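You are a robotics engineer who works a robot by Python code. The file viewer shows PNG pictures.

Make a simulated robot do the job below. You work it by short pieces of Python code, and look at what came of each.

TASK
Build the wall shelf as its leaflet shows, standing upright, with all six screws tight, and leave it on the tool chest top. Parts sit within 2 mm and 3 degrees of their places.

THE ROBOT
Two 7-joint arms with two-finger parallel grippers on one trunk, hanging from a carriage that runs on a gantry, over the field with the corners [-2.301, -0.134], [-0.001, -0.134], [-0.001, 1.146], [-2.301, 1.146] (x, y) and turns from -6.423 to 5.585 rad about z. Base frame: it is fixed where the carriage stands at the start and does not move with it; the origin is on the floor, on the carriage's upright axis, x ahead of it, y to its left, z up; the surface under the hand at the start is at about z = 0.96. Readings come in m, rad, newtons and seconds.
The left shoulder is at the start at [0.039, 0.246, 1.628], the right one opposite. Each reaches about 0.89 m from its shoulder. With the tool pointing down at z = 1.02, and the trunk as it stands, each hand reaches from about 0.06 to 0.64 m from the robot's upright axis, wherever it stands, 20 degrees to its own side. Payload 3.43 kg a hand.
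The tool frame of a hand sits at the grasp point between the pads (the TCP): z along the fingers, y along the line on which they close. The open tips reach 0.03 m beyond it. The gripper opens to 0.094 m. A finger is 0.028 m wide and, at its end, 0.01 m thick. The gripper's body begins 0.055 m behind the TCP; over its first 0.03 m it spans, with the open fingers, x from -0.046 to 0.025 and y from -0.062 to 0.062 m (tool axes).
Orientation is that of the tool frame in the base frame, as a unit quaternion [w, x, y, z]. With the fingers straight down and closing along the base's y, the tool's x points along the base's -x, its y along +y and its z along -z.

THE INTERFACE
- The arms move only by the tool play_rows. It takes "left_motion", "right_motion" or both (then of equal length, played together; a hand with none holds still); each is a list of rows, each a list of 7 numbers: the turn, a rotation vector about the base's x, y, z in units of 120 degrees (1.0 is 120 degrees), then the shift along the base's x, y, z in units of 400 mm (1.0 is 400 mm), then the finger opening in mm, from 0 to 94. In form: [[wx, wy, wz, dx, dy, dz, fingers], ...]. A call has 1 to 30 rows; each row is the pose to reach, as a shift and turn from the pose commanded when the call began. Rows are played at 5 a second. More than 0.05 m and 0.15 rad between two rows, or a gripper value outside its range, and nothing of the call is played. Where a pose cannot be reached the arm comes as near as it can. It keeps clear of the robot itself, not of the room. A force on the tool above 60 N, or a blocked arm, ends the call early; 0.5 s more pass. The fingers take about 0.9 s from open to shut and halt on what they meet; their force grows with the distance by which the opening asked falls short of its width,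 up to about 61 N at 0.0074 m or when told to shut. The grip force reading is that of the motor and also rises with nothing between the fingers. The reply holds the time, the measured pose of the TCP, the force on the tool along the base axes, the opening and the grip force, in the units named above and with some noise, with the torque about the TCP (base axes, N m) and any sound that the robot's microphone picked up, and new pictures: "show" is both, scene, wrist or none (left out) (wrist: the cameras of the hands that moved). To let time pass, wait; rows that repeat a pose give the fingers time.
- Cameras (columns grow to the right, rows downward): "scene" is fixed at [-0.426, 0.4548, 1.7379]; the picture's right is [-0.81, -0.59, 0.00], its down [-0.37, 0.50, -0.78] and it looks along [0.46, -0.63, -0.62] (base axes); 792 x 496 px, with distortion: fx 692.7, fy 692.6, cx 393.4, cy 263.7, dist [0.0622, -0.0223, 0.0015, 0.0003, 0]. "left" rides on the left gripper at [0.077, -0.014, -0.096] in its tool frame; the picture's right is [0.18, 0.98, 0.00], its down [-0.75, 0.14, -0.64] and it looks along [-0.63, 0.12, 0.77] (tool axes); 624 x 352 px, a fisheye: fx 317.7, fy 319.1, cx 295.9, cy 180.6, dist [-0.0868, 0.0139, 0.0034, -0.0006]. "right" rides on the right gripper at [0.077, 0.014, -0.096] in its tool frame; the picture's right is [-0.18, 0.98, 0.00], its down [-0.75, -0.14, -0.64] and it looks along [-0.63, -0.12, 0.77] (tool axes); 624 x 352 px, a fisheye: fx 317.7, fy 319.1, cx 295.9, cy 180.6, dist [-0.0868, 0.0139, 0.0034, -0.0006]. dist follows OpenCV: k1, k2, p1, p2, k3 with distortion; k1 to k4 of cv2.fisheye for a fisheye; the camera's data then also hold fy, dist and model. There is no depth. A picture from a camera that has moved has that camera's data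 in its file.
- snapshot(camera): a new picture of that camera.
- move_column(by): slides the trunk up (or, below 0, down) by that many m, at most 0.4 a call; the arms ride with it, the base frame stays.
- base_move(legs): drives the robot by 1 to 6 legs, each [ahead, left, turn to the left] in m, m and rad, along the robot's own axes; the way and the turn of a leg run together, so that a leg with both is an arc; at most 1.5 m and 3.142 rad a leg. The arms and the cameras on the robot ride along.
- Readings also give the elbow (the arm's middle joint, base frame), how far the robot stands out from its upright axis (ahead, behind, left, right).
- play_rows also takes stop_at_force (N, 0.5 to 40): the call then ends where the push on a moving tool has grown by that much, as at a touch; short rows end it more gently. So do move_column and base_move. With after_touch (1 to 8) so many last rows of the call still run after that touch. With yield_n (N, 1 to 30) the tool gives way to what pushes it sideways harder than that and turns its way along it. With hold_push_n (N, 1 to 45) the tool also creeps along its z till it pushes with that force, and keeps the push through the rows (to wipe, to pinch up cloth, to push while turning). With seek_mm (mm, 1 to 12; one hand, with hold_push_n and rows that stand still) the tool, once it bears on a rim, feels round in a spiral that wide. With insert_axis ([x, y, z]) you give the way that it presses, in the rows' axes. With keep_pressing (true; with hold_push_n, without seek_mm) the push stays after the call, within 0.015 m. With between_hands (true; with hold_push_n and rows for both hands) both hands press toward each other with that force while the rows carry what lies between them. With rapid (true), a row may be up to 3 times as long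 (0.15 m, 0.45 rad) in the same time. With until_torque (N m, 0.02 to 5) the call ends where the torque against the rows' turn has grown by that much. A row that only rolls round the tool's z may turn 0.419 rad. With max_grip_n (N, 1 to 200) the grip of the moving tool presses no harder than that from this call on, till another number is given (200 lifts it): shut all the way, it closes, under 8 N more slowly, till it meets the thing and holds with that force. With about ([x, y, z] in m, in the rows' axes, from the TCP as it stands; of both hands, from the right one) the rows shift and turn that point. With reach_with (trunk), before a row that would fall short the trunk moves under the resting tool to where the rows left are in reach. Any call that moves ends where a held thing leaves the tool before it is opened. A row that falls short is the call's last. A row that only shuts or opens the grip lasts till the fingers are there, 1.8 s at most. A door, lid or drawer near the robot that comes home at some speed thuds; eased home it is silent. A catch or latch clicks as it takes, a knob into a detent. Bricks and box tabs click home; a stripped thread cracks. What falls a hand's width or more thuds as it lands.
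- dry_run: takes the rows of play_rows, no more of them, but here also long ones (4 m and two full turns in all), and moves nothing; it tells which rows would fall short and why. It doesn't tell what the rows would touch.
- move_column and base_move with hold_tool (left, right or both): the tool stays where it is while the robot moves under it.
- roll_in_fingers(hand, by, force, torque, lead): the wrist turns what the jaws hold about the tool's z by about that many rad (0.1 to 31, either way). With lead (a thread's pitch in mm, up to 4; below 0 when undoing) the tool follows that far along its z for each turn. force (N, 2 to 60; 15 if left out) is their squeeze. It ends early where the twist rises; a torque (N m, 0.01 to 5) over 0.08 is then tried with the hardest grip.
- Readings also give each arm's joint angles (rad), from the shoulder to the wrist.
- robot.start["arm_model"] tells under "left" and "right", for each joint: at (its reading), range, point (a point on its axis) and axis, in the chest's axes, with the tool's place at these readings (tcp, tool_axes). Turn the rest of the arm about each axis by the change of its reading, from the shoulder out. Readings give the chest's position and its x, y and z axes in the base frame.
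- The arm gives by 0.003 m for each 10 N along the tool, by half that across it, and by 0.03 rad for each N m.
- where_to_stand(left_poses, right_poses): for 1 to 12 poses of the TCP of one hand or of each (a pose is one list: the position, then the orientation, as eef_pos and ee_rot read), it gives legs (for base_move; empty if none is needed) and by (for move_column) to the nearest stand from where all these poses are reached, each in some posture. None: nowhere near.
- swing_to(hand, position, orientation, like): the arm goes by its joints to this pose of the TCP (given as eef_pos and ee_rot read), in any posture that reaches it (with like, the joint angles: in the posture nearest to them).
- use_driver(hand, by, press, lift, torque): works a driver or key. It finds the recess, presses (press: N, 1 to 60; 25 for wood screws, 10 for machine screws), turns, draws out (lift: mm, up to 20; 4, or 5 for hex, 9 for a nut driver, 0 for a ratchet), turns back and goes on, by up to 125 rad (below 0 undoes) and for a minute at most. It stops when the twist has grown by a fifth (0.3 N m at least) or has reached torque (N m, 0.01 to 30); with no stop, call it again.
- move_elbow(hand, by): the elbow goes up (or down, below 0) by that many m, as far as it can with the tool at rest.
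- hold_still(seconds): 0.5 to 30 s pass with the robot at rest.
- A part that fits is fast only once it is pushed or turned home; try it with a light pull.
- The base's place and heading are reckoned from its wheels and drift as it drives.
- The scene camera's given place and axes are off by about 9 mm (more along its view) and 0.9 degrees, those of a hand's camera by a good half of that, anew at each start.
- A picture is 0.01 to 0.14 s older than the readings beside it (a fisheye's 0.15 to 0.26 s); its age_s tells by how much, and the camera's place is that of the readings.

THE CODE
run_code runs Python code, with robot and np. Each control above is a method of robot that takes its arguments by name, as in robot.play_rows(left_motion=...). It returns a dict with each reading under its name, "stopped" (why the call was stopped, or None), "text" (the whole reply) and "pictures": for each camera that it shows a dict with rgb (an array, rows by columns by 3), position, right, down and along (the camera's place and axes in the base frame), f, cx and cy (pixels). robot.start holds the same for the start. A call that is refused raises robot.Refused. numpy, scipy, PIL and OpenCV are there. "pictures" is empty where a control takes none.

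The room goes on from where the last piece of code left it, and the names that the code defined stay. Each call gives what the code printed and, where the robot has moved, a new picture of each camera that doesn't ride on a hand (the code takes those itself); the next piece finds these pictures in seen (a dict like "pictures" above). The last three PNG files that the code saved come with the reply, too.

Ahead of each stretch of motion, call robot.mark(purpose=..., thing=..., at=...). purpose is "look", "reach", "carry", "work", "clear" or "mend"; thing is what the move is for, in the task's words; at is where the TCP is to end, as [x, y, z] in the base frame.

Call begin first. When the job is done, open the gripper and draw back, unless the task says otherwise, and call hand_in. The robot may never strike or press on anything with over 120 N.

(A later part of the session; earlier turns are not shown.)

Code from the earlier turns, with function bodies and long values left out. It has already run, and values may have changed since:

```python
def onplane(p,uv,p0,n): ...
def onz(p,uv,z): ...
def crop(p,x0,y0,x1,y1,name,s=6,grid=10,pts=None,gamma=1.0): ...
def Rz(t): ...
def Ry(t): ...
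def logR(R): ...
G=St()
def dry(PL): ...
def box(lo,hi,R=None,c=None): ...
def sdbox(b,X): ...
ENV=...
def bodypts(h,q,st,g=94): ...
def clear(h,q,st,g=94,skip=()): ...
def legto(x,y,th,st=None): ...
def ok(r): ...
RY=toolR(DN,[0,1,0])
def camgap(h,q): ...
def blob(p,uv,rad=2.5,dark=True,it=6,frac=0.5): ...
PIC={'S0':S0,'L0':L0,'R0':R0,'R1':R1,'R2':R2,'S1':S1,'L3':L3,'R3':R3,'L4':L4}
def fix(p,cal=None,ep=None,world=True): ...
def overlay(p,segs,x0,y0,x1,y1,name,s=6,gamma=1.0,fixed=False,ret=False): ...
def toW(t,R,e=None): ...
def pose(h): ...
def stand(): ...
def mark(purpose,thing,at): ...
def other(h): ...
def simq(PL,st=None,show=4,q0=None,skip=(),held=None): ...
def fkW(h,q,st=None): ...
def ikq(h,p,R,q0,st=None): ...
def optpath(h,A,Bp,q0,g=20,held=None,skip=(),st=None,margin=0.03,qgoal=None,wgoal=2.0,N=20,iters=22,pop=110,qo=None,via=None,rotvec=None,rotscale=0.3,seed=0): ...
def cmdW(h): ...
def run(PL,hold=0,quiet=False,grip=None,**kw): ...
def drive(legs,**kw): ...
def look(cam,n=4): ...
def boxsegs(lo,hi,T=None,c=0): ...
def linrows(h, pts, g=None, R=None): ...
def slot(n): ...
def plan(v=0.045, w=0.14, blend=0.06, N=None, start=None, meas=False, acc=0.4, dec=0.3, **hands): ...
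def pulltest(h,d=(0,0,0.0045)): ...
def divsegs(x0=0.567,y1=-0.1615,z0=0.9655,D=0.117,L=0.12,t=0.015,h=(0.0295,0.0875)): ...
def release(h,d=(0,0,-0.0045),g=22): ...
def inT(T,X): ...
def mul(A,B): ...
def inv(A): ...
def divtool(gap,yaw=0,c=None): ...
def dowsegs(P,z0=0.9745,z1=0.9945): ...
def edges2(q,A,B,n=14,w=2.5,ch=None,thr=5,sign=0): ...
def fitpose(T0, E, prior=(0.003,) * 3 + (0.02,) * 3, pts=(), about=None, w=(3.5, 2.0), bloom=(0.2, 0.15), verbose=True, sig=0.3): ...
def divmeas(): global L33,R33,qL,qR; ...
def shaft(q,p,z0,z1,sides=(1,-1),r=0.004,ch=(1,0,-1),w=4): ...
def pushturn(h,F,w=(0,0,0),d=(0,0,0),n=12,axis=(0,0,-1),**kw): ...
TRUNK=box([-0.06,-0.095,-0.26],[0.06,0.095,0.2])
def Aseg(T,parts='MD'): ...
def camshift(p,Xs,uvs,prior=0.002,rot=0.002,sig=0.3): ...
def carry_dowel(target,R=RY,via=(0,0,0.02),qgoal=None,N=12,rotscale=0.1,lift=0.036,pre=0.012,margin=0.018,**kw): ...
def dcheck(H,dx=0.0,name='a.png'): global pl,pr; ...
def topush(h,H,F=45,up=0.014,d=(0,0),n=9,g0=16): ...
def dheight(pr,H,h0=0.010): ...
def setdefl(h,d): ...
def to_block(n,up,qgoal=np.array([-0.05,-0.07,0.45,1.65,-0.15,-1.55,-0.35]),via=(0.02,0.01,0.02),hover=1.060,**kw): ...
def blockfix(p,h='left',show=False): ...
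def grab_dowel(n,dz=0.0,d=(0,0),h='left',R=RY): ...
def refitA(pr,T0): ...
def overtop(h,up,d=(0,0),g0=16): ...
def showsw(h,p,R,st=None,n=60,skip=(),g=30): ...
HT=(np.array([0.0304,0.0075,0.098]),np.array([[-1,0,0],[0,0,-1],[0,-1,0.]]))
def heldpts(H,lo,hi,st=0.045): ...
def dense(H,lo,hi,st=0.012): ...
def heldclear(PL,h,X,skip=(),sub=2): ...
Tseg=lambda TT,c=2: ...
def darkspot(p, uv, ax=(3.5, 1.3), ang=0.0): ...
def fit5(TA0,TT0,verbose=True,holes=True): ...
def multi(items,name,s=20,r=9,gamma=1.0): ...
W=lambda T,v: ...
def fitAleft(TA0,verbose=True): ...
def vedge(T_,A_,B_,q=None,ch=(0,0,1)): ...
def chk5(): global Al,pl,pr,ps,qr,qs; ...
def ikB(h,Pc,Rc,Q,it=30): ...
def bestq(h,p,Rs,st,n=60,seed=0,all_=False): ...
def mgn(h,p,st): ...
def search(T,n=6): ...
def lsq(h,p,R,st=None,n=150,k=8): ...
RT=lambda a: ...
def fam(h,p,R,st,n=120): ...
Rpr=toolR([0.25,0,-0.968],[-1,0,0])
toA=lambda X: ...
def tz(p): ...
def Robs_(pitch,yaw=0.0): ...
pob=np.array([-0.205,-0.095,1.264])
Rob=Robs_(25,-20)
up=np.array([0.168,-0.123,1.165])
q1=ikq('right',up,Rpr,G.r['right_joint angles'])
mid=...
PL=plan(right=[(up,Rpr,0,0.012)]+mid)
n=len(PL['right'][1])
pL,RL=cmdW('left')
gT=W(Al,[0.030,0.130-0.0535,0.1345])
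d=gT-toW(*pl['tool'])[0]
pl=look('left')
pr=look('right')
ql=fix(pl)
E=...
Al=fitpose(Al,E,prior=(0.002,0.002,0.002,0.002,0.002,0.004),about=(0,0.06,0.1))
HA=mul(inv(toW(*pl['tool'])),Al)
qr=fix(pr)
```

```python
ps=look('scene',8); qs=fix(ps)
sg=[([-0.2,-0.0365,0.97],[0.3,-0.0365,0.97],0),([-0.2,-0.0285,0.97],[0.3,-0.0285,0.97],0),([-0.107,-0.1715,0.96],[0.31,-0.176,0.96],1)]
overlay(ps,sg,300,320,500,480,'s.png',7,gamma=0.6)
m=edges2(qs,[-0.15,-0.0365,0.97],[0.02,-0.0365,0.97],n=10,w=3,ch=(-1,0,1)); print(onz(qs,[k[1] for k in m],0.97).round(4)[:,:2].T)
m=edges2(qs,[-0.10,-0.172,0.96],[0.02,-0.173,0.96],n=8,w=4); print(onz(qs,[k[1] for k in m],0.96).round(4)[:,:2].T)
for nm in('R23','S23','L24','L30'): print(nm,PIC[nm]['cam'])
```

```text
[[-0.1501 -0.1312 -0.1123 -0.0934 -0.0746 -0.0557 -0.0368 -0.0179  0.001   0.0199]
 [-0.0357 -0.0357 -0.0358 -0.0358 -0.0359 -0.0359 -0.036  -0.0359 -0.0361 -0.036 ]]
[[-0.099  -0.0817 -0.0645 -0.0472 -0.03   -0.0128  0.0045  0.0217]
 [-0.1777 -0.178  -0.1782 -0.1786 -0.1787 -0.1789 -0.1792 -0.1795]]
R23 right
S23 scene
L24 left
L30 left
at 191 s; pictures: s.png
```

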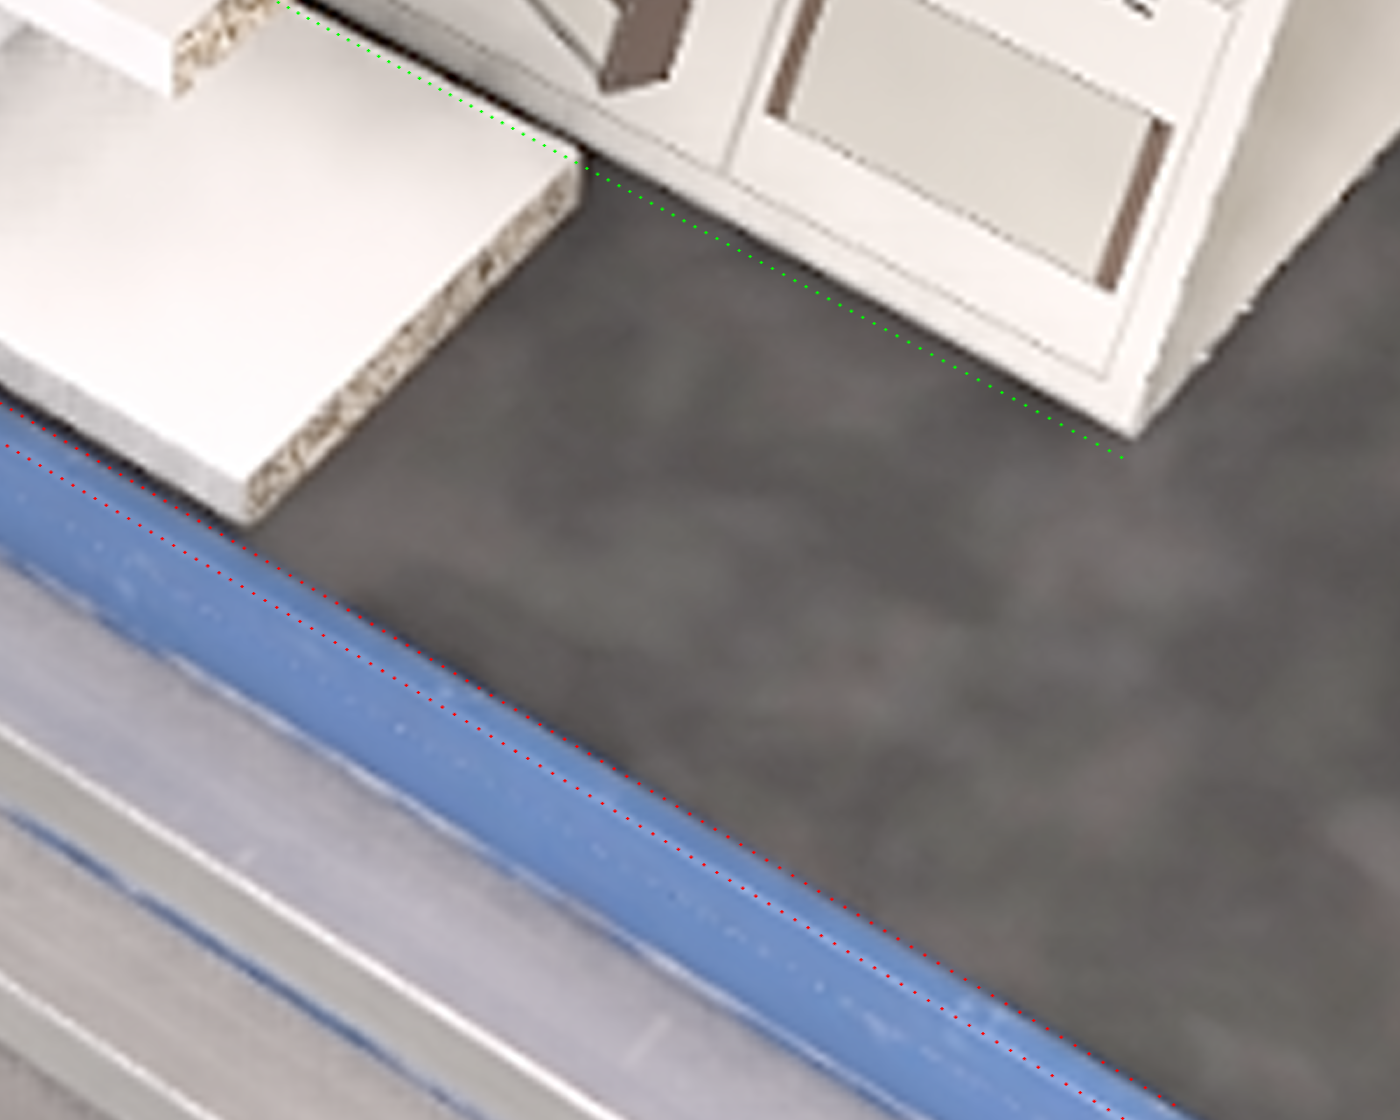

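```python
BOX={'M':([-.135,0,-.0075],[.135,.117,.0075]),'D':([-.0075,0,.0075],[.0075,.117,.1265]),'T':([-.135,0,.1265],[.135,.130,.1415])}
def Aseg(T,parts='MD'): return sum([boxsegs(*BOX[k],T,i%5) for i,k in enumerate(parts)],[])
def Apts(H,parts,st=0.06): return np.vstack([heldpts(H,*BOX[k],st) for k in parts if k!='D'])
for k in('work','dow','top'): ENV.pop(k,None)
HA=(np.array([0.0303,0.1345,0.0765]),HT[1].copy())
xc=-0.02; Aup=(np.array([xc,-0.171,1.095]),Ry(np.pi/2)); Tend=mul(Aup,inv(HA)); print(Tend[0])
pm,Rm=pose('left'); pL,RL=cmdW('left'); pg=pL+[0,-0.0014,-0.0008]
G.held['left']=Apts(HA,'MT')
up=(pg+[0,0,0.03],RL); q1=ikq('left',up[0],up[1],G.r['left_joint angles']); pre=(Tend[0]+[0,-0.002,0.028],Tend[1])
mid=optpath('left',up,pre,q1,19,G.held['left'],margin=0.02,qgoal=np.array([-0.67,-0.23,-0.1,1.37,-0.15,0.84,2.78]),wgoal=1.0,N=16,via=(0,0.0,0.04),rotscale=0.15,iters=28)
PL=plan(left=[up+(0,0.012)]+mid,w=0.11,v=0.035,start={'left':(pg,RL,0)}); simq(PL,show=2); heldclear(PL,'left',np.vstack([dense(HA,*BOX[k]) for k in 'MT']))
P0,S=PL['left']; dry({'left':((pL,RL,27),S)})
```

```text
[ 0.1145 -0.0945  1.0647]
opt cost 3.17 min clear 0.019 q end [-0.73 -0.2  -0.11  1.52 -0.12  0.76  2.84]
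left
  1 [ 0.191 -0.086  1.135] e0.000 mg0.34 [-0.81  0.1  -0.27  1.74  0.27  0.67  1.66] el[0.26 0.36 1.37] rimF 0.100 oth0.34 cg0.170 | held rimF 0.020
  3 [ 0.178 -0.08   1.149] e0.000 mg0.31 [-0.84  0.08 -0.26  1.76  0.22  0.71  1.82] el[0.25 0.37 1.38] rimF 0.105 oth0.33 cg0.164 | held rimF 0.019
  5 [ 0.165 -0.076  1.159] e0.000 mg0.30 [-0.85  0.05 -0.26  1.77  0.16  0.76  1.97] el[0.24 0.37 1.38] rimF 0.108 oth0.32 cg0.159 | held leaf 0.021
  7 [ 0.152 -0.074  1.161] e0.000 mg0.30 [-0.86 -0.   -0.25  1.75  0.12  0.8   2.13] el[0.22 0.37 1.38] rimF 0.108 oth0.31 cg0.153 | held leaf 0.021
  9 [ 0.14  -0.074  1.155] e0.000 mg0.30 [-0.85 -0.06 -0.23  1.71  0.07  0.82  2.28] el[0.21 0.37 1.38] rimF 0.104 oth0.30 cg0.148 | held leaf 0.020
  11 [ 0.13  -0.076  1.144] e0.000 mg0.29 [-0.83 -0.11 -0.21  1.67  0.02  0.83  2.44] el[0.19 0.36 1.38] rimF 0.099 oth0.28 cg0.145 | held rimF 0.021
  13 [ 0.122 -0.082  1.126] e0.000 mg0.25 [-0.8  -0.15 -0.17  1.61 -0.04  0.81  2.61] el[0.18 0.35 1.37] rimF 0.091 oth0.28 cg0.143 | held leaf 0.020
  15 [ 0.116 -0.092  1.103] e0.000 mg0.21 [-0.75 -0.19 -0.13  1.55 -0.09  0.77  2.77] el[0.17 0.34 1.36] rimF 0.079 oth0.27 cg0.144 | held leaf 0.017
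  17 [ 0.114 -0.097  1.093] e0.000 mg0.17 [-0.73 -0.2  -0.11  1.52 -0.12  0.76  2.84] el[0.16 0.33 1.36] rimF 0.070 oth0.27 cg0.145 | held leaf 0.015
0:chest 5 1:rimF 13 2:rimF 19 3:rimF 19 4:rimF 20 5:rimF 20 6:leaf 21 7:leaf 21 8:leaf 20 9:chest 20 10:leaf 20 11:rimF 20 12:leaf 21 13:leaf 20 14:leaf 18 15:leaf 17 16:leaf 15 17:leaf 15
18 rows; dry: every row is in reach
at 191 s; pictures: scene
```

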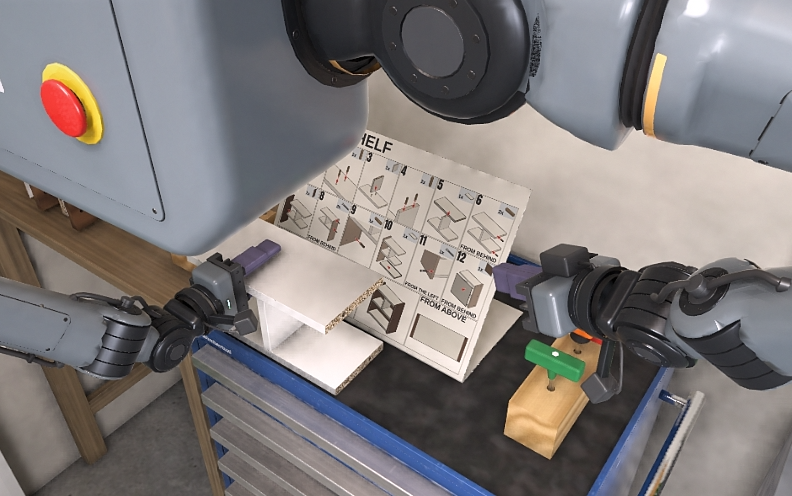

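```python
mark('work','top board',gT+[0,0,0.01])
r=ok(run({'left':((pL,RL,27),[(pg,RL,27),(pg,RL,0)])},quiet=True)); print(r['left_opening'],r['left_force'],r['left_ft_torque'])
r=ok(pulltest('left',(0,0,0.010))); print(r['left_ft_torque'])
pl=look('left'); ql=fix(pl); A2=mul(toW(*pl['tool']),HA)
E=[(ql,)+e[1:] for e in E]; A2=fitpose(A2,E,prior=(0.002,0.002,0.002,0.01,0.01,0.01),about=(0,0.1,0.13)); HA2=mul(inv(toW(*pl['tool'])),A2); print(HA2[0],logR(HA2[1]@HT[1].T),W(HA2,[0.03,.13,.134]),logR(A2[1]))
overlay(pl,Aseg(A2,'MDT'),150,0,624,300,'l.png',3)
```

```text
0.0193 [-0.8, -0.2, 0.0] [0.21, -0.09, 0.23]
pull: mean force [0.1, -0.1, -7.7] pose [ 0.1952 -0.087   1.1114]
[0.17, -0.22, -0.02]
fit d(mm,mrad) [-0.58 -0.49  0.61 -3.89  1.25 -2.32] sd [0.57 0.69 0.35 2.67 1.9  3.14] bloom 0.00 [(14, -0.06, 0.1), None, (14, 0.08, 0.05), (12, -0.07, 0.45), (7, 0.05, 0.55), (14, -0.06, 0.2), (5, 0.25, 0.51)]
[0.0313 0.1335 0.0775] [ 0.0039  0.0024 -0.0013] [ 0.0008  0.     -0.053 ] [-0.003   0.0104 -0.0006]
at 193 s; pictures: scene, l.png
```

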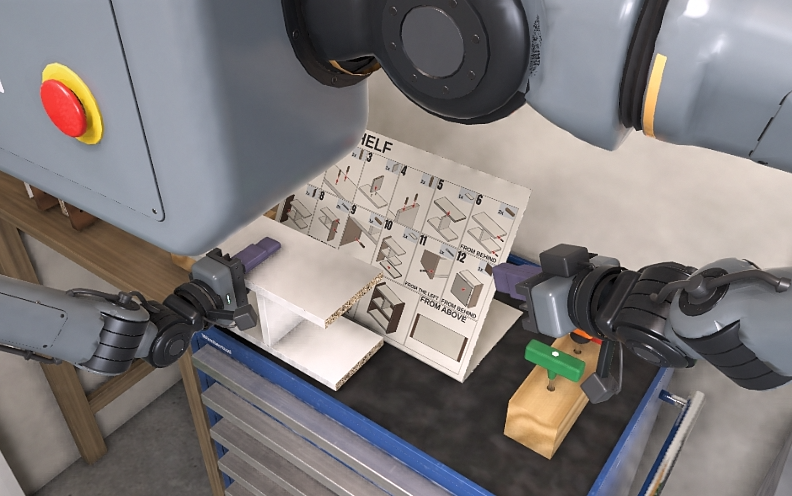

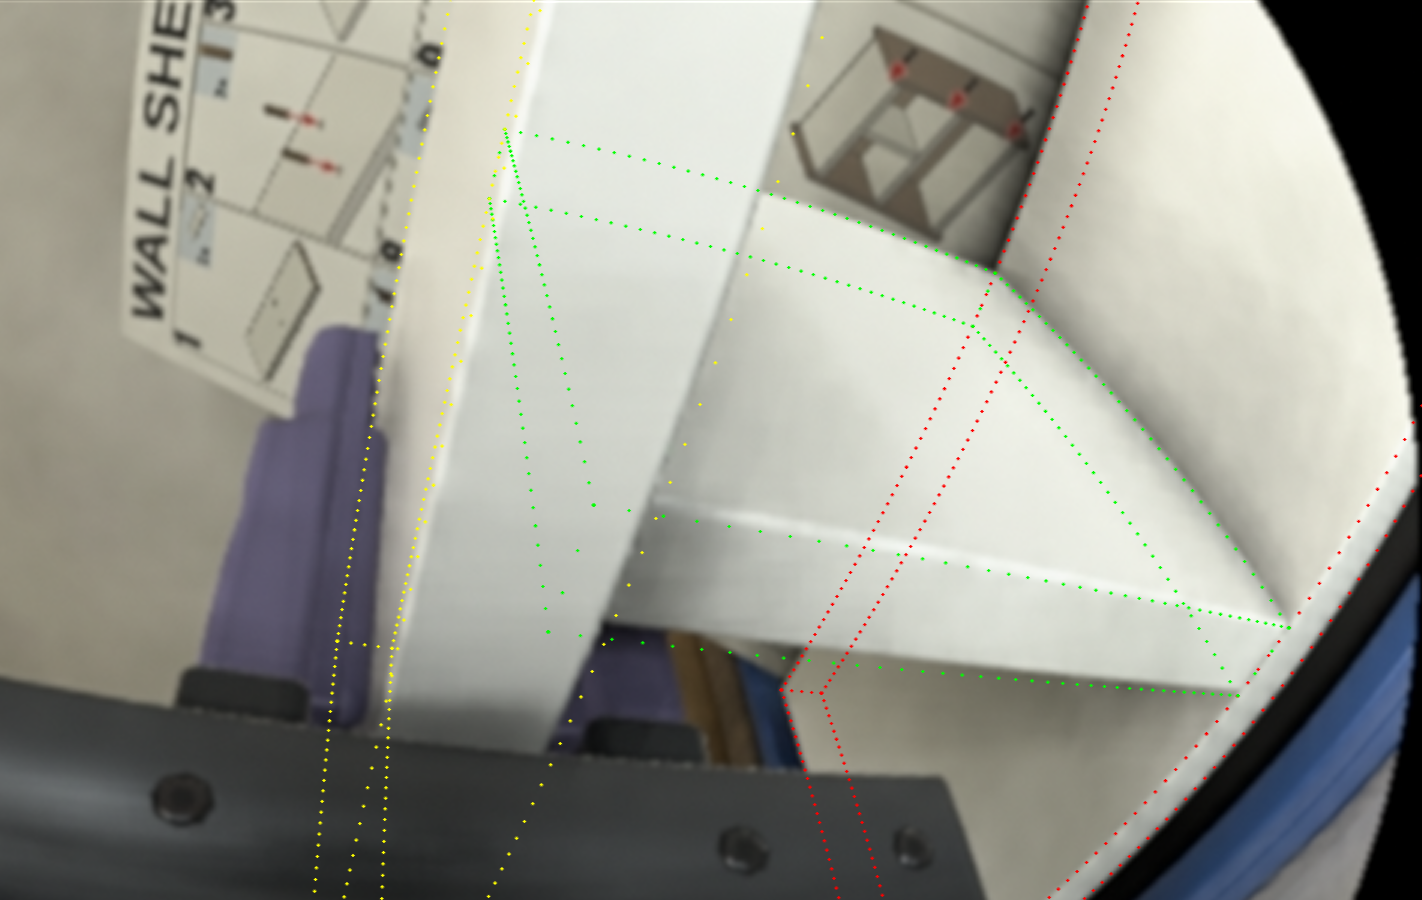

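```python
PL=plan(left=[up+(0,0.012)]+mid,w=0.11,v=0.035); mark('carry','wall shelf',Tend[0])
r=ok(run(PL,hold=2)); pl=look('left'); pr=look('right'); ps=look('scene',8)
A2=mul(pose('left'),HA); print(A2[0],logR(A2[1]@Aup[1].T))
overlay(ps,Aseg(A2,'MDT'),240,130,470,440,'s.png',3.6); overlay(pr,Aseg(A2,'MDT'),230,0,520,200,'r.png',5); overlay(pl,Aseg(A2,'MDT'),150,0,624,300,'l.png',3)
```

```text
t 197.4 stopped: None
  > left_mean force: [0.37, 0.15, -8.01]
  > right_mean force: [0.14, -0.06, 0.18]
  > left joints allow a turn about the tool's z of: [6.283, 0.0]
  > stops so far: 1
  left p [0.1145, -0.0972, 1.0917] F [0.0, 0.6, -8.3] T [0.13, -0.54, 0.02] open 0.0191 gf 60.9 q [-0.717, -0.145, -0.19, 1.511, 0.017, 0.759, 2.92] el [0.179, 0.3324, 1.3559]
  pose left [ 0.1145 -0.0969  1.0909] err [ 0.  -0.4 -1.8  2.  -0.6 -1.1]
[-0.0201 -0.1733  1.1209] [ 0.002  -0.0006 -0.0011]
at 197 s; pictures: scene, s.png, r.png, l.png
```

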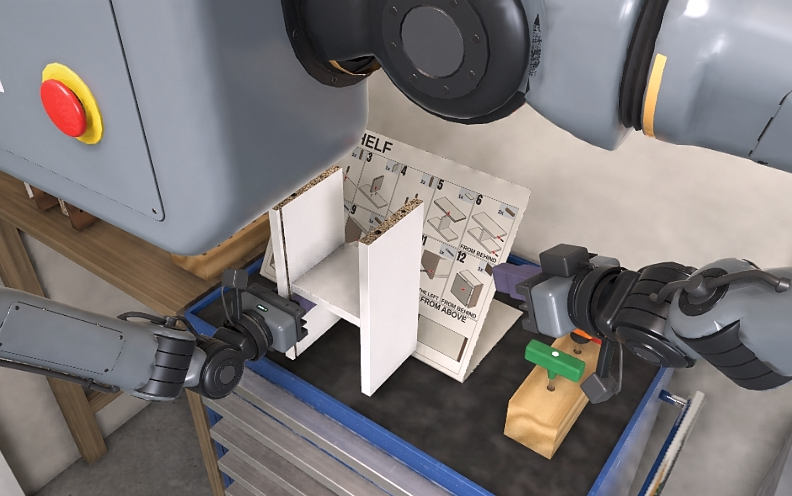

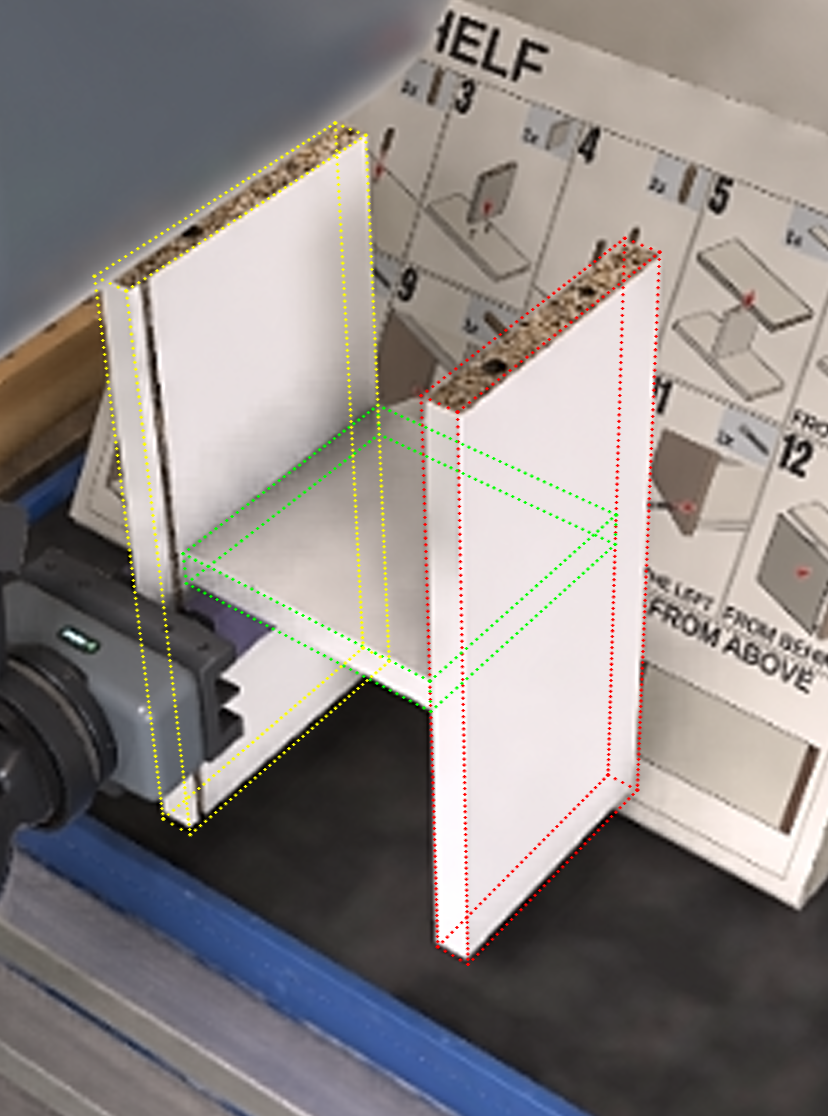

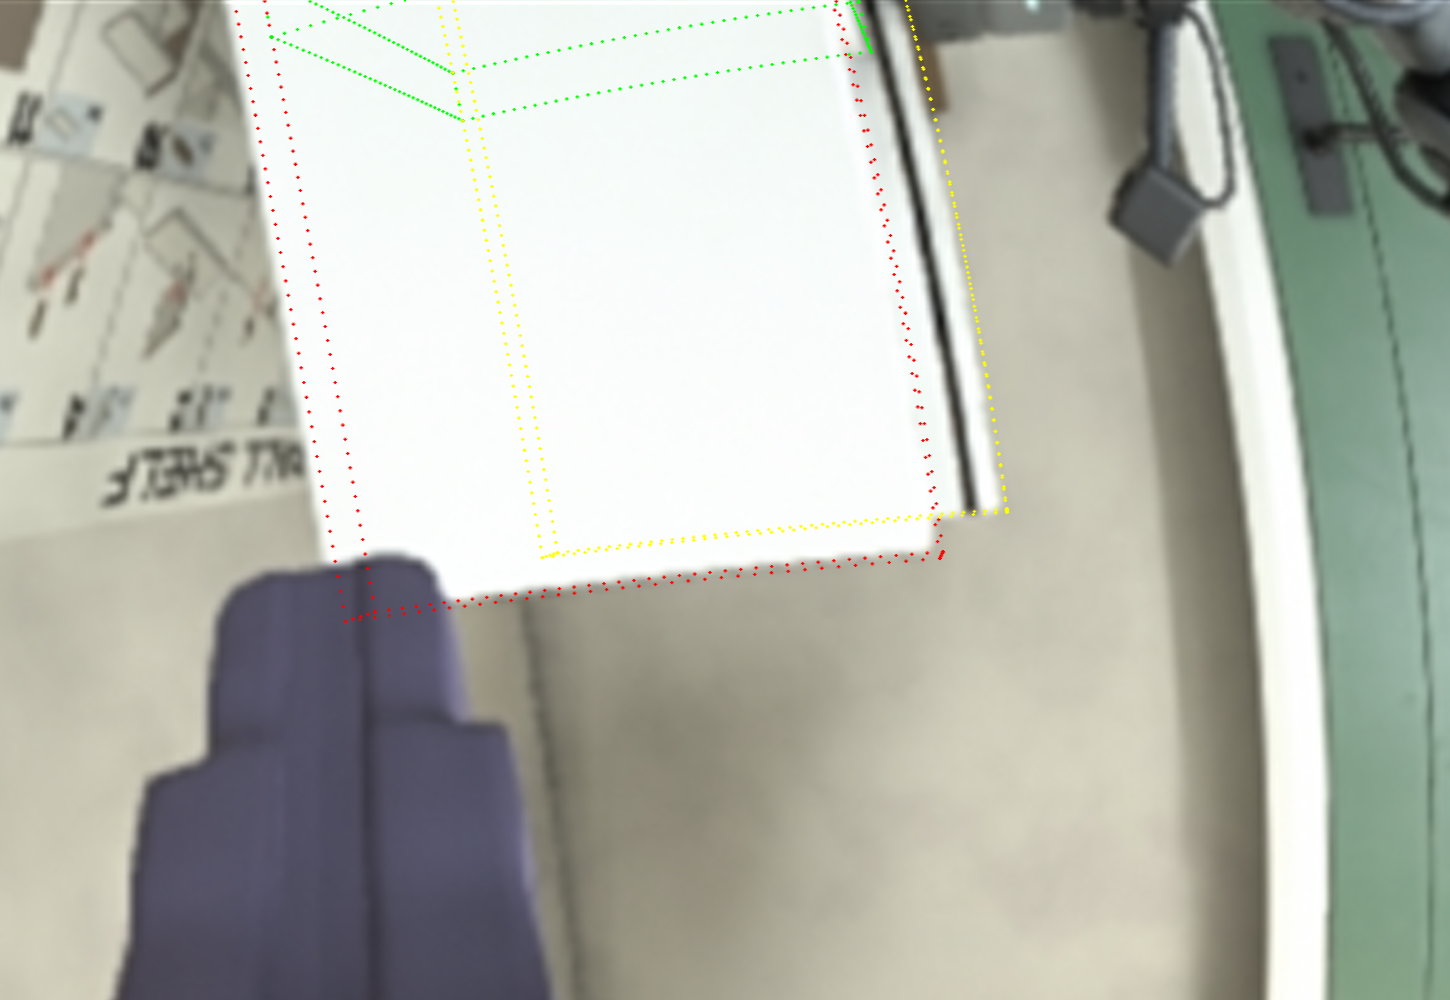

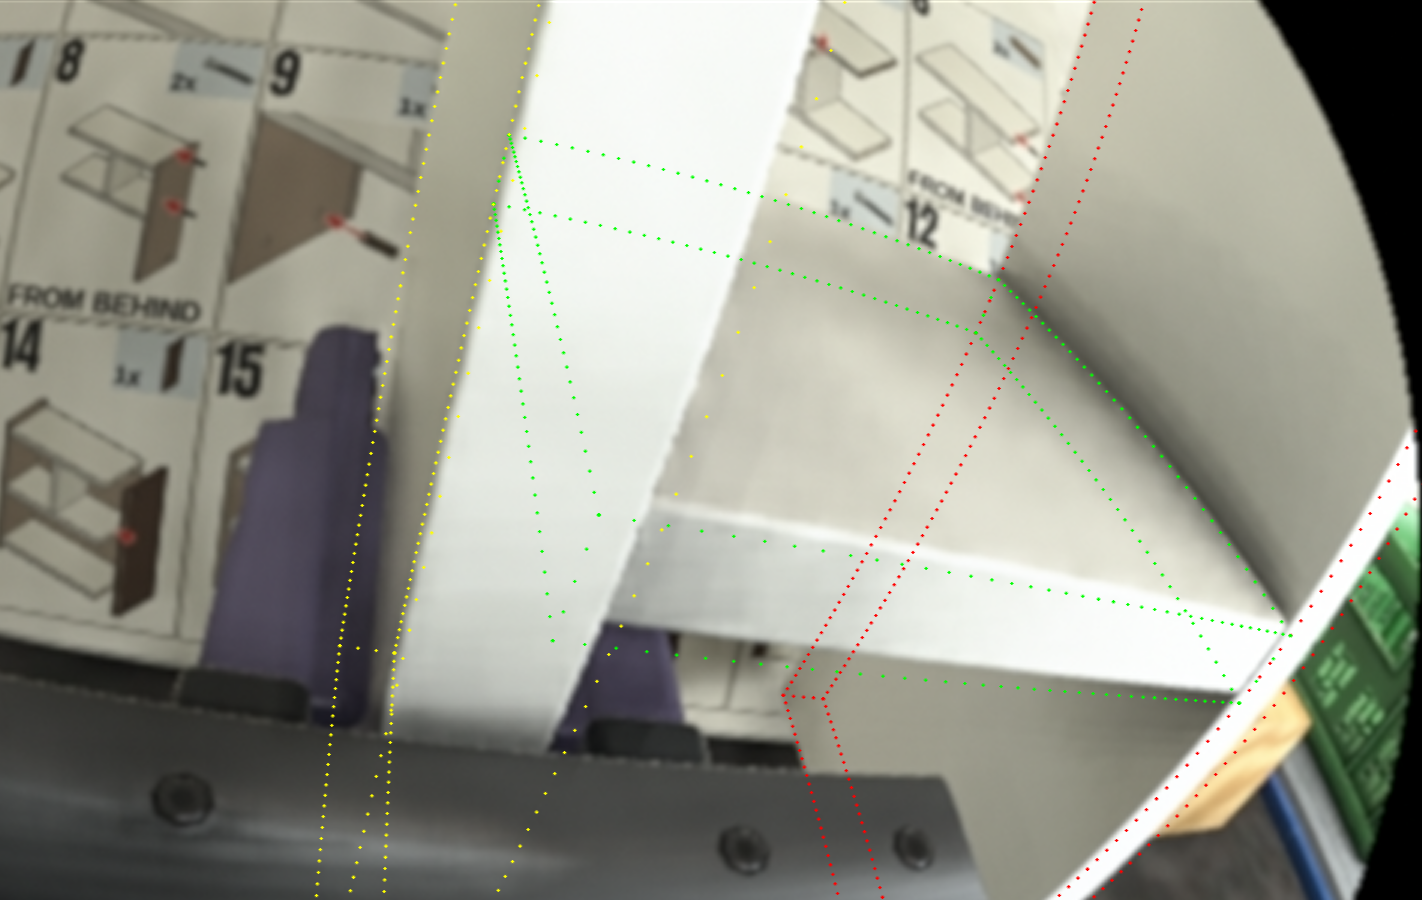

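```python
p0,_=cmdW('left'); z0=pose('left')[0]
r=run(linrows('left',[(p0+[0,0.003,-0.016],0.008),(p0+[0,0.0035,-0.032],0.003)]),stop_at_force=7); print(pose('left')[0]-z0)
ps=look('scene',8); pr=look('right'); A2=mul(pose('left'),HA); print(A2[0],logR(A2[1]@Aup[1].T)); overlay(ps,Aseg(A2,'MDT'),260,320,450,440,'s.png',6,gamma=0.7)
```

```text
t 200.0 stopped: stopped in row 9 (left hand): the force on the tool changed by as much as was asked; the commanded pose now lies on the row's line, as far along as the tool got
  > left joints allow a turn about the tool's z of: [6.283, 0.0]
  > stops so far: 1
  > stopped in row 9 (left hand): the force on the tool changed by as much as was asked; the commanded pose now lies on the row's line, as far along as the tool got
  left p [0.1146, -0.0953, 1.064] F [-0.4, -0.7, -4.9] T [-0.11, -0.36, 0.01] open 0.0191 gf 61.1 q [-0.658, -0.152, -0.168, 1.381, 0.005, 0.833, 2.93] el [0.1776, 0.3142, 1.3446]
  pose left [ 0.1143 -0.0945  1.0638] err [0. 0. 0. 0. 0. 0.]
[-0.0003  0.0024 -0.027 ]
[-0.0199 -0.171   1.0954] [-0.0021  0.0085  0.0002]
at 200 s; pictures: scene, s.png
```

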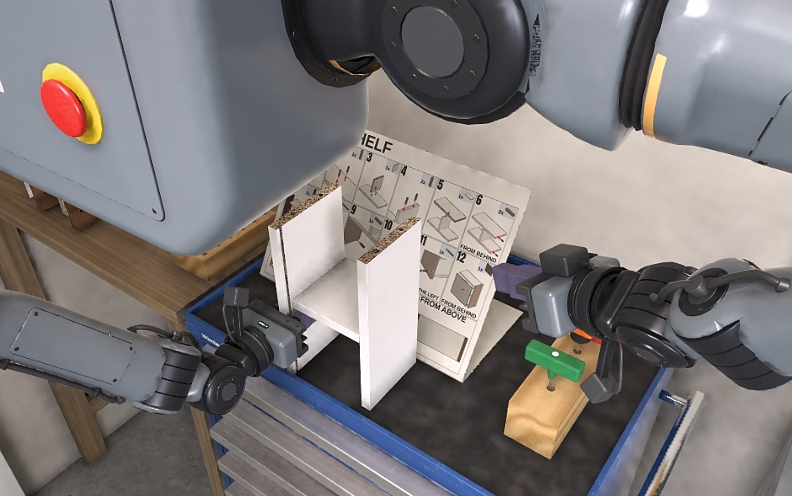

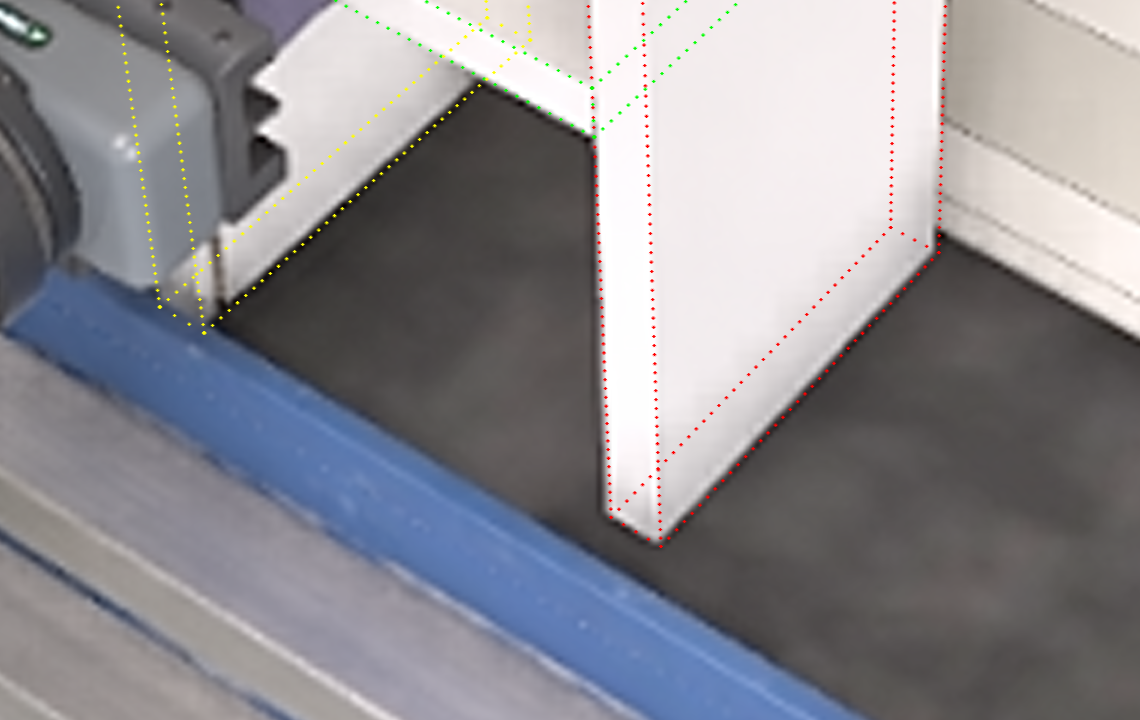

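```python
mark('clear','wall shelf',pose('left')[0]+[0,0.1,0])
p0,R0_=cmdW('left'); G.held['left']=None
r=ok(run({'left':((p0,R0_,0),[(p0+[0,0,-0.001],R0_,0),(p0+[0,0,-0.001],R0_,48)])}))
def setwork(T,parts):
    for k in list(ENV):
        if k.startswith('w_'): ENV.pop(k)
    for k in parts: ENV['w_'+k]=box(np.array(BOX[k][0])-0.002,np.array(BOX[k][1])+0.002,T[1],T[0])
TA=(np.array([-0.0195,-0.172,1.095]),Ry(np.pi/2)); setwork(TA,'MDT')
def simswing(h,q0,q1,st=None,g=20,n=12,skip=(),held=None,qo=None):
    st=st or stand(); ho=other(h); qo=np.array(G.r[ho+'_joint angles'] if qo is None else qo); Xo,ro,_,_=bodypts(ho,qo,st,G.grip[ho]); Rb=Rz(st[2]); o=np.array([st[0],st[1],st[3]])
    for t in np.linspace(0,1,n+1):
        q=np.array(q0)*(1-t)+np.array(q1)*t; k,d,p=clear(h,q,st,g,skip); X,r_,tt,R=bodypts(h,q,st,g); do=(np.linalg.norm(X[::3,None]-Xo[None],axis=2)-r_[::3,None]-ro[None]).min(); dt=(sdbox(TRUNK,(X-o)@Rb)-0.025-r_).min(); tx=''
        if held is not None: H=held@R.T+tt; ds={k_:sdbox(b,H).min() for k_,b in ENV.items() if k_ not in skip}; kk=min(ds,key=ds.get); tx='held %s %.3f'%(kk,ds[kk])
        print('  %.2f'%t,p.round(3),R[:,2].round(2),k,'%.3f oth %.2f trunk %.2f cg %.3f'%(d,do,dt,camgap(h,q)),tx)
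S1=(-0.006,0.268,stand()[2],1.6288); s=slot('c0'); ph=np.array([s[0],s[1],1.062])
qs_=lsq('left',ph,RY,S1,k=8)
qB=ikq('left',ph,RY,np.array([1.0,0.95,-1.9,1.35,-0.8,-0.15,2.0]),S1); print(qB.round(2)); simswing('left',G.r['left_joint angles'],qB,S1,48)
```

```text
t 201.0 stopped: None
  > left joints allow a turn about the tool's z of: [6.283, 0.0]
  > stops so far: 1
  left p [0.1143, -0.0949, 1.0627] F [-1.1, 0.2, -0.3] T [0.04, -0.01, -0.02] open 0.0482 gf 0.1 q [-0.654, -0.152, -0.168, 1.375, 0.005, 0.836, 2.93] el [0.1776, 0.3176, 1.3455]
  pose left [ 0.1141 -0.0945  1.0628] err [-0.2  0.  -0.1 -0.6 -0.1 -2. ]
    [ 1.02  1.01 -1.77  1.35 -0.86 -0.14  1.85] mg 0.60 cg 0.185 el [0.52 0.07 1.52]
    [ 0.13  0.16  0.56  1.33 -0.95 -1.49  0.33] mg 0.52 cg 0.098 el [0.31 0.17 1.3 ]
    [ 0.09  0.08  0.55  1.41 -0.5  -1.53 -0.1 ] mg 0.48 cg 0.088 el [0.29 0.18 1.3 ]
    [ 0.08  0.05  0.5   1.44 -0.14 -1.54 -0.4 ] mg 0.45 cg 0.089 el [0.28 0.18 1.29]
    [ 0.1   0.04  0.45  1.44  0.22 -1.54 -0.7 ] mg 0.44 cg 0.097 el [0.27 0.18 1.3 ]
    [ 0.13  0.03  0.4   1.4   0.59 -1.53 -1.03] mg 0.43 cg 0.112 el [0.27 0.16 1.3 ]
    [ 0.67  0.99 -1.19  1.31 -1.04 -0.32  1.66] mg 0.43 cg 0.185 el [0.51 0.11 1.47]
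    [ 0.22  0.01  0.4   1.32  0.99 -1.48 -1.43] mg 0.41 cg 0.130 el [0.26 0.14 1.3 ]
[ 1.1   1.   -1.88  1.36 -0.82 -0.11  1.89]
  0.00 [0.114 0.004 1.064] [-0. -1.  0.] w_T 0.020 oth 0.29 trunk 0.03 cg 0.139 
  0.08 [ 0.055 -0.055  1.094] [-0.24 -0.97  0.09] w_D -0.009 oth 0.24 trunk 0.05 cg 0.145 
  0.17 [ 0.002 -0.09   1.12 ] [-0.46 -0.87  0.15] w_M -0.009 oth 0.20 trunk 0.07 cg 0.150 
  0.25 [-0.041 -0.103  1.137] [-0.67 -0.73  0.15] w_D -0.027 oth 0.17 trunk 0.07 cg 0.155 
  0.33 [-0.067 -0.104  1.138] [-0.82 -0.56  0.09] w_D -0.034 oth 0.16 trunk 0.07 cg 0.160 
  0.42 [-0.071 -0.098  1.125] [-0.92 -0.39 -0.03] w_T -0.044 oth 0.17 trunk 0.07 cg 0.165 
  0.50 [-0.052 -0.093  1.101] [-0.95 -0.24 -0.2 ] w_T -0.056 oth 0.19 trunk 0.07 cg 0.170 
  0.58 [-0.009 -0.095  1.072] [-0.91 -0.13 -0.4 ] w_T -0.051 oth 0.23 trunk 0.07 cg 0.174 
  0.67 [ 0.057 -0.102  1.045] [-0.8  -0.05 -0.6 ] w_T -0.038 oth 0.29 trunk 0.07 cg 0.177 
  0.75 [ 0.143 -0.115  1.027] [-0.64 -0.02 -0.77] w_T -0.009 oth 0.36 trunk 0.07 cg 0.180 
  0.83 [ 0.241 -0.127  1.024] [-0.44 -0.01 -0.9 ] chest 0.021 oth 0.38 trunk 0.07 cg 0.182 
  0.92 [ 0.347 -0.134  1.036] [-0.22 -0.01 -0.98] block 0.001 oth 0.38 trunk 0.07 cg 0.184 
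  1.00 [ 0.453 -0.131  1.062] [ 0. -0. -1.] block 0.012 oth 0.38 trunk 0.07 cg 0.185
at 201 s; pictures: scene
```

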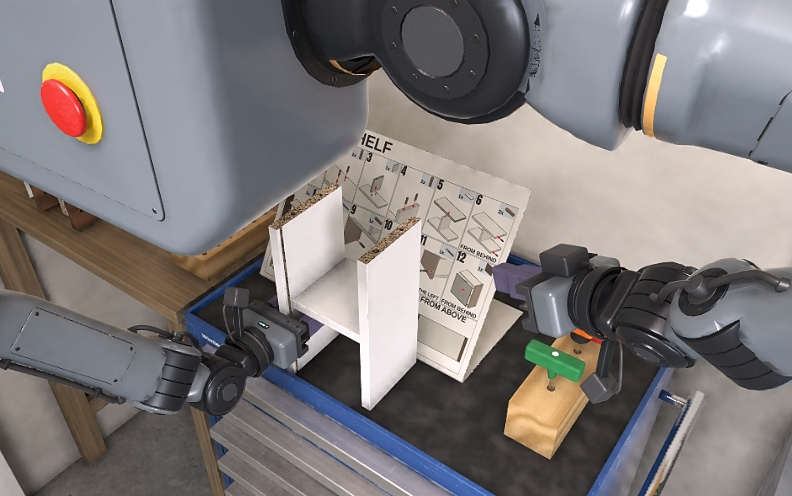

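```python
q0=np.array(G.r['left_joint angles']); A0=fkW('left',q0,S1); qR1=ikq('right',*pose('right'),G.r['right_joint angles'],S1); print(qR1.round(2))
w=logR(RY@A0[1].T); res=[]
for rv in(w,w*(1-2*np.pi/np.linalg.norm(w))):
    print(rv.round(2))
    mid=optpath('left',A0,(ph,RY),q0,34,None,st=S1,margin=0.03,qgoal=qB,wgoal=1.5,N=24,via=(0.05,0.05,0.03),rotscale=0.5,rotvec=rv,iters=30,qo=qR1); res.append(mid)
```

```text
[ 0.28  1.4  -1.07  2.12 -0.12  0.3   0.76]
[0.01 2.22 2.22]
opt cost 66.28 min clear 0.030 q end [1.47 0.09 2.57 1.4  0.56 0.04 3.  ]
[-0.01 -2.23 -2.22]
opt cost 8.21 min clear 0.021 q end [ 1.01  1.01 -1.74  1.35 -0.87 -0.15  1.85]
at 201 s; pictures: none, as the robot has not moved
```

```python
mid=res[1]; PL=plan(left=mid[:-3]+[m+(20,) for m in mid[-3:]],start={'left':(A0[0],A0[1],48)})
simq(PL,st=S1,show=2,q0={'left':q0,'right':qR1})
leg=legto(S1[0],S1[1],S1[2]); print(leg)
r=drive([leg],hold_tool='right'); print(pose('left')[0],pose('right')[0])
ps=look('scene'); pr=look('right'); overlay(pr,Aseg(TA,'MDT'),230,0,520,200,'r.png',5)
```

```text
left
  1 [0.125 0.005 1.065] e0.000 mg0.12 [-0.64 -0.06 -0.2   1.37 -0.01  0.86  2.88] el[0.21 0.41 1.34] w_T 0.017 oth0.33 cg0.138 
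  3 [0.149 0.006 1.065] e0.000 mg0.22 [-0.59  0.13 -0.26  1.36 -0.04  0.9   2.78] el[0.27 0.4  1.33] w_T 0.021 oth0.35 cg0.135 
  5 [0.174 0.006 1.065] e0.000 mg0.33 [-0.54  0.31 -0.34  1.35 -0.07  0.93  2.67] el[0.33 0.38 1.33] w_T 0.031 oth0.38 cg0.134 
  7 [0.201 0.003 1.064] e0.000 mg0.44 [-0.47  0.5  -0.43  1.33 -0.11  0.96  2.56] el[0.39 0.35 1.34] w_T 0.050 oth0.38 cg0.134 
  9 [ 0.232 -0.005  1.061] e0.000 mg0.55 [-0.34  0.67 -0.56  1.3  -0.17  0.98  2.45] el[0.44 0.31 1.36] rimF 0.057 oth0.38 cg0.135 
  11 [ 0.274 -0.029  1.057] e0.000 mg0.64 [-0.1   0.83 -0.77  1.19 -0.3   1.04  2.37] el[0.48 0.25 1.38] rimF 0.031 oth0.38 cg0.133 
  13 [ 0.317 -0.066  1.067] e0.000 mg0.71 [ 0.26  0.93 -1.09  1.08 -0.49  1.06  2.29] el[0.5  0.17 1.42] block 0.043 oth0.38 cg0.134 
  15 [ 0.35  -0.092  1.082] e0.000 mg0.81 [ 0.54  1.   -1.33  1.1  -0.64  0.95  2.19] el[0.51 0.13 1.45] block 0.030 oth0.38 cg0.143 
  17 [ 0.376 -0.107  1.093] e0.000 mg0.69 [ 0.75  1.04 -1.49  1.15 -0.77  0.77  2.09] el[0.52 0.11 1.49] block 0.027 oth0.38 cg0.155 
  19 [ 0.398 -0.117  1.096] e0.000 mg0.60 [ 0.88  1.06 -1.57  1.22 -0.86  0.54  2.  ] el[0.53 0.1  1.51] block 0.030 oth0.38 cg0.167 
  21 [ 0.419 -0.124  1.09 ] e0.000 mg0.56 [ 0.96  1.06 -1.63  1.29 -0.9   0.29  1.94] el[0.53 0.09 1.52] block 0.028 oth0.38 cg0.177 
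  23 [ 0.439 -0.128  1.076] e0.000 mg0.57 [ 1.    1.04 -1.69  1.33 -0.89  0.03  1.88] el[0.52 0.08 1.52] block 0.022 oth0.38 cg0.183 
  25 [ 0.451 -0.13   1.064] e0.000 mg0.59 [ 1.01  1.01 -1.73  1.35 -0.88 -0.13  1.85] el[0.52 0.08 1.51] block 0.013 oth0.38 cg0.185 
  26 [ 0.453 -0.131  1.062] e0.000 mg0.59 [ 1.01  1.01 -1.74  1.35 -0.87 -0.15  1.84] el[0.52 0.08 1.51] block 0.012 oth0.38 cg0.185 
[np.float64(-0.0995816762268061), np.float64(0.0038168082317323656), 0.0]
t 204.8 stopped: None
  > stops so far: 1
  left p [0.1144, 0.0053, 1.0631] F [0.8, 0.8, 0.0] T [0.04, 0.02, -0.02] open 0.0482 gf 0.1 q [-0.644, -0.11, -0.243, 1.372, 0.136, 0.833, 3.016] el [0.1904, 0.4138, 1.3429]
  right p [-0.2035, -0.0945, 1.2647] F [0.3, 0.1, 0.4] T [-0.01, -0.03, 0.0] open 0.0001 gf 45.2 q [0.283, 1.405, -1.07, 2.117, -0.126, 0.298, 0.764] el [-0.5798, 0.1682, 1.5548]
stand [-0.0048  0.2701 -1.5332  1.6279]
[0.1151 0.0067 1.0626] [-0.2027 -0.0932  1.2648]
at 205 s; pictures: scene, r.png
```

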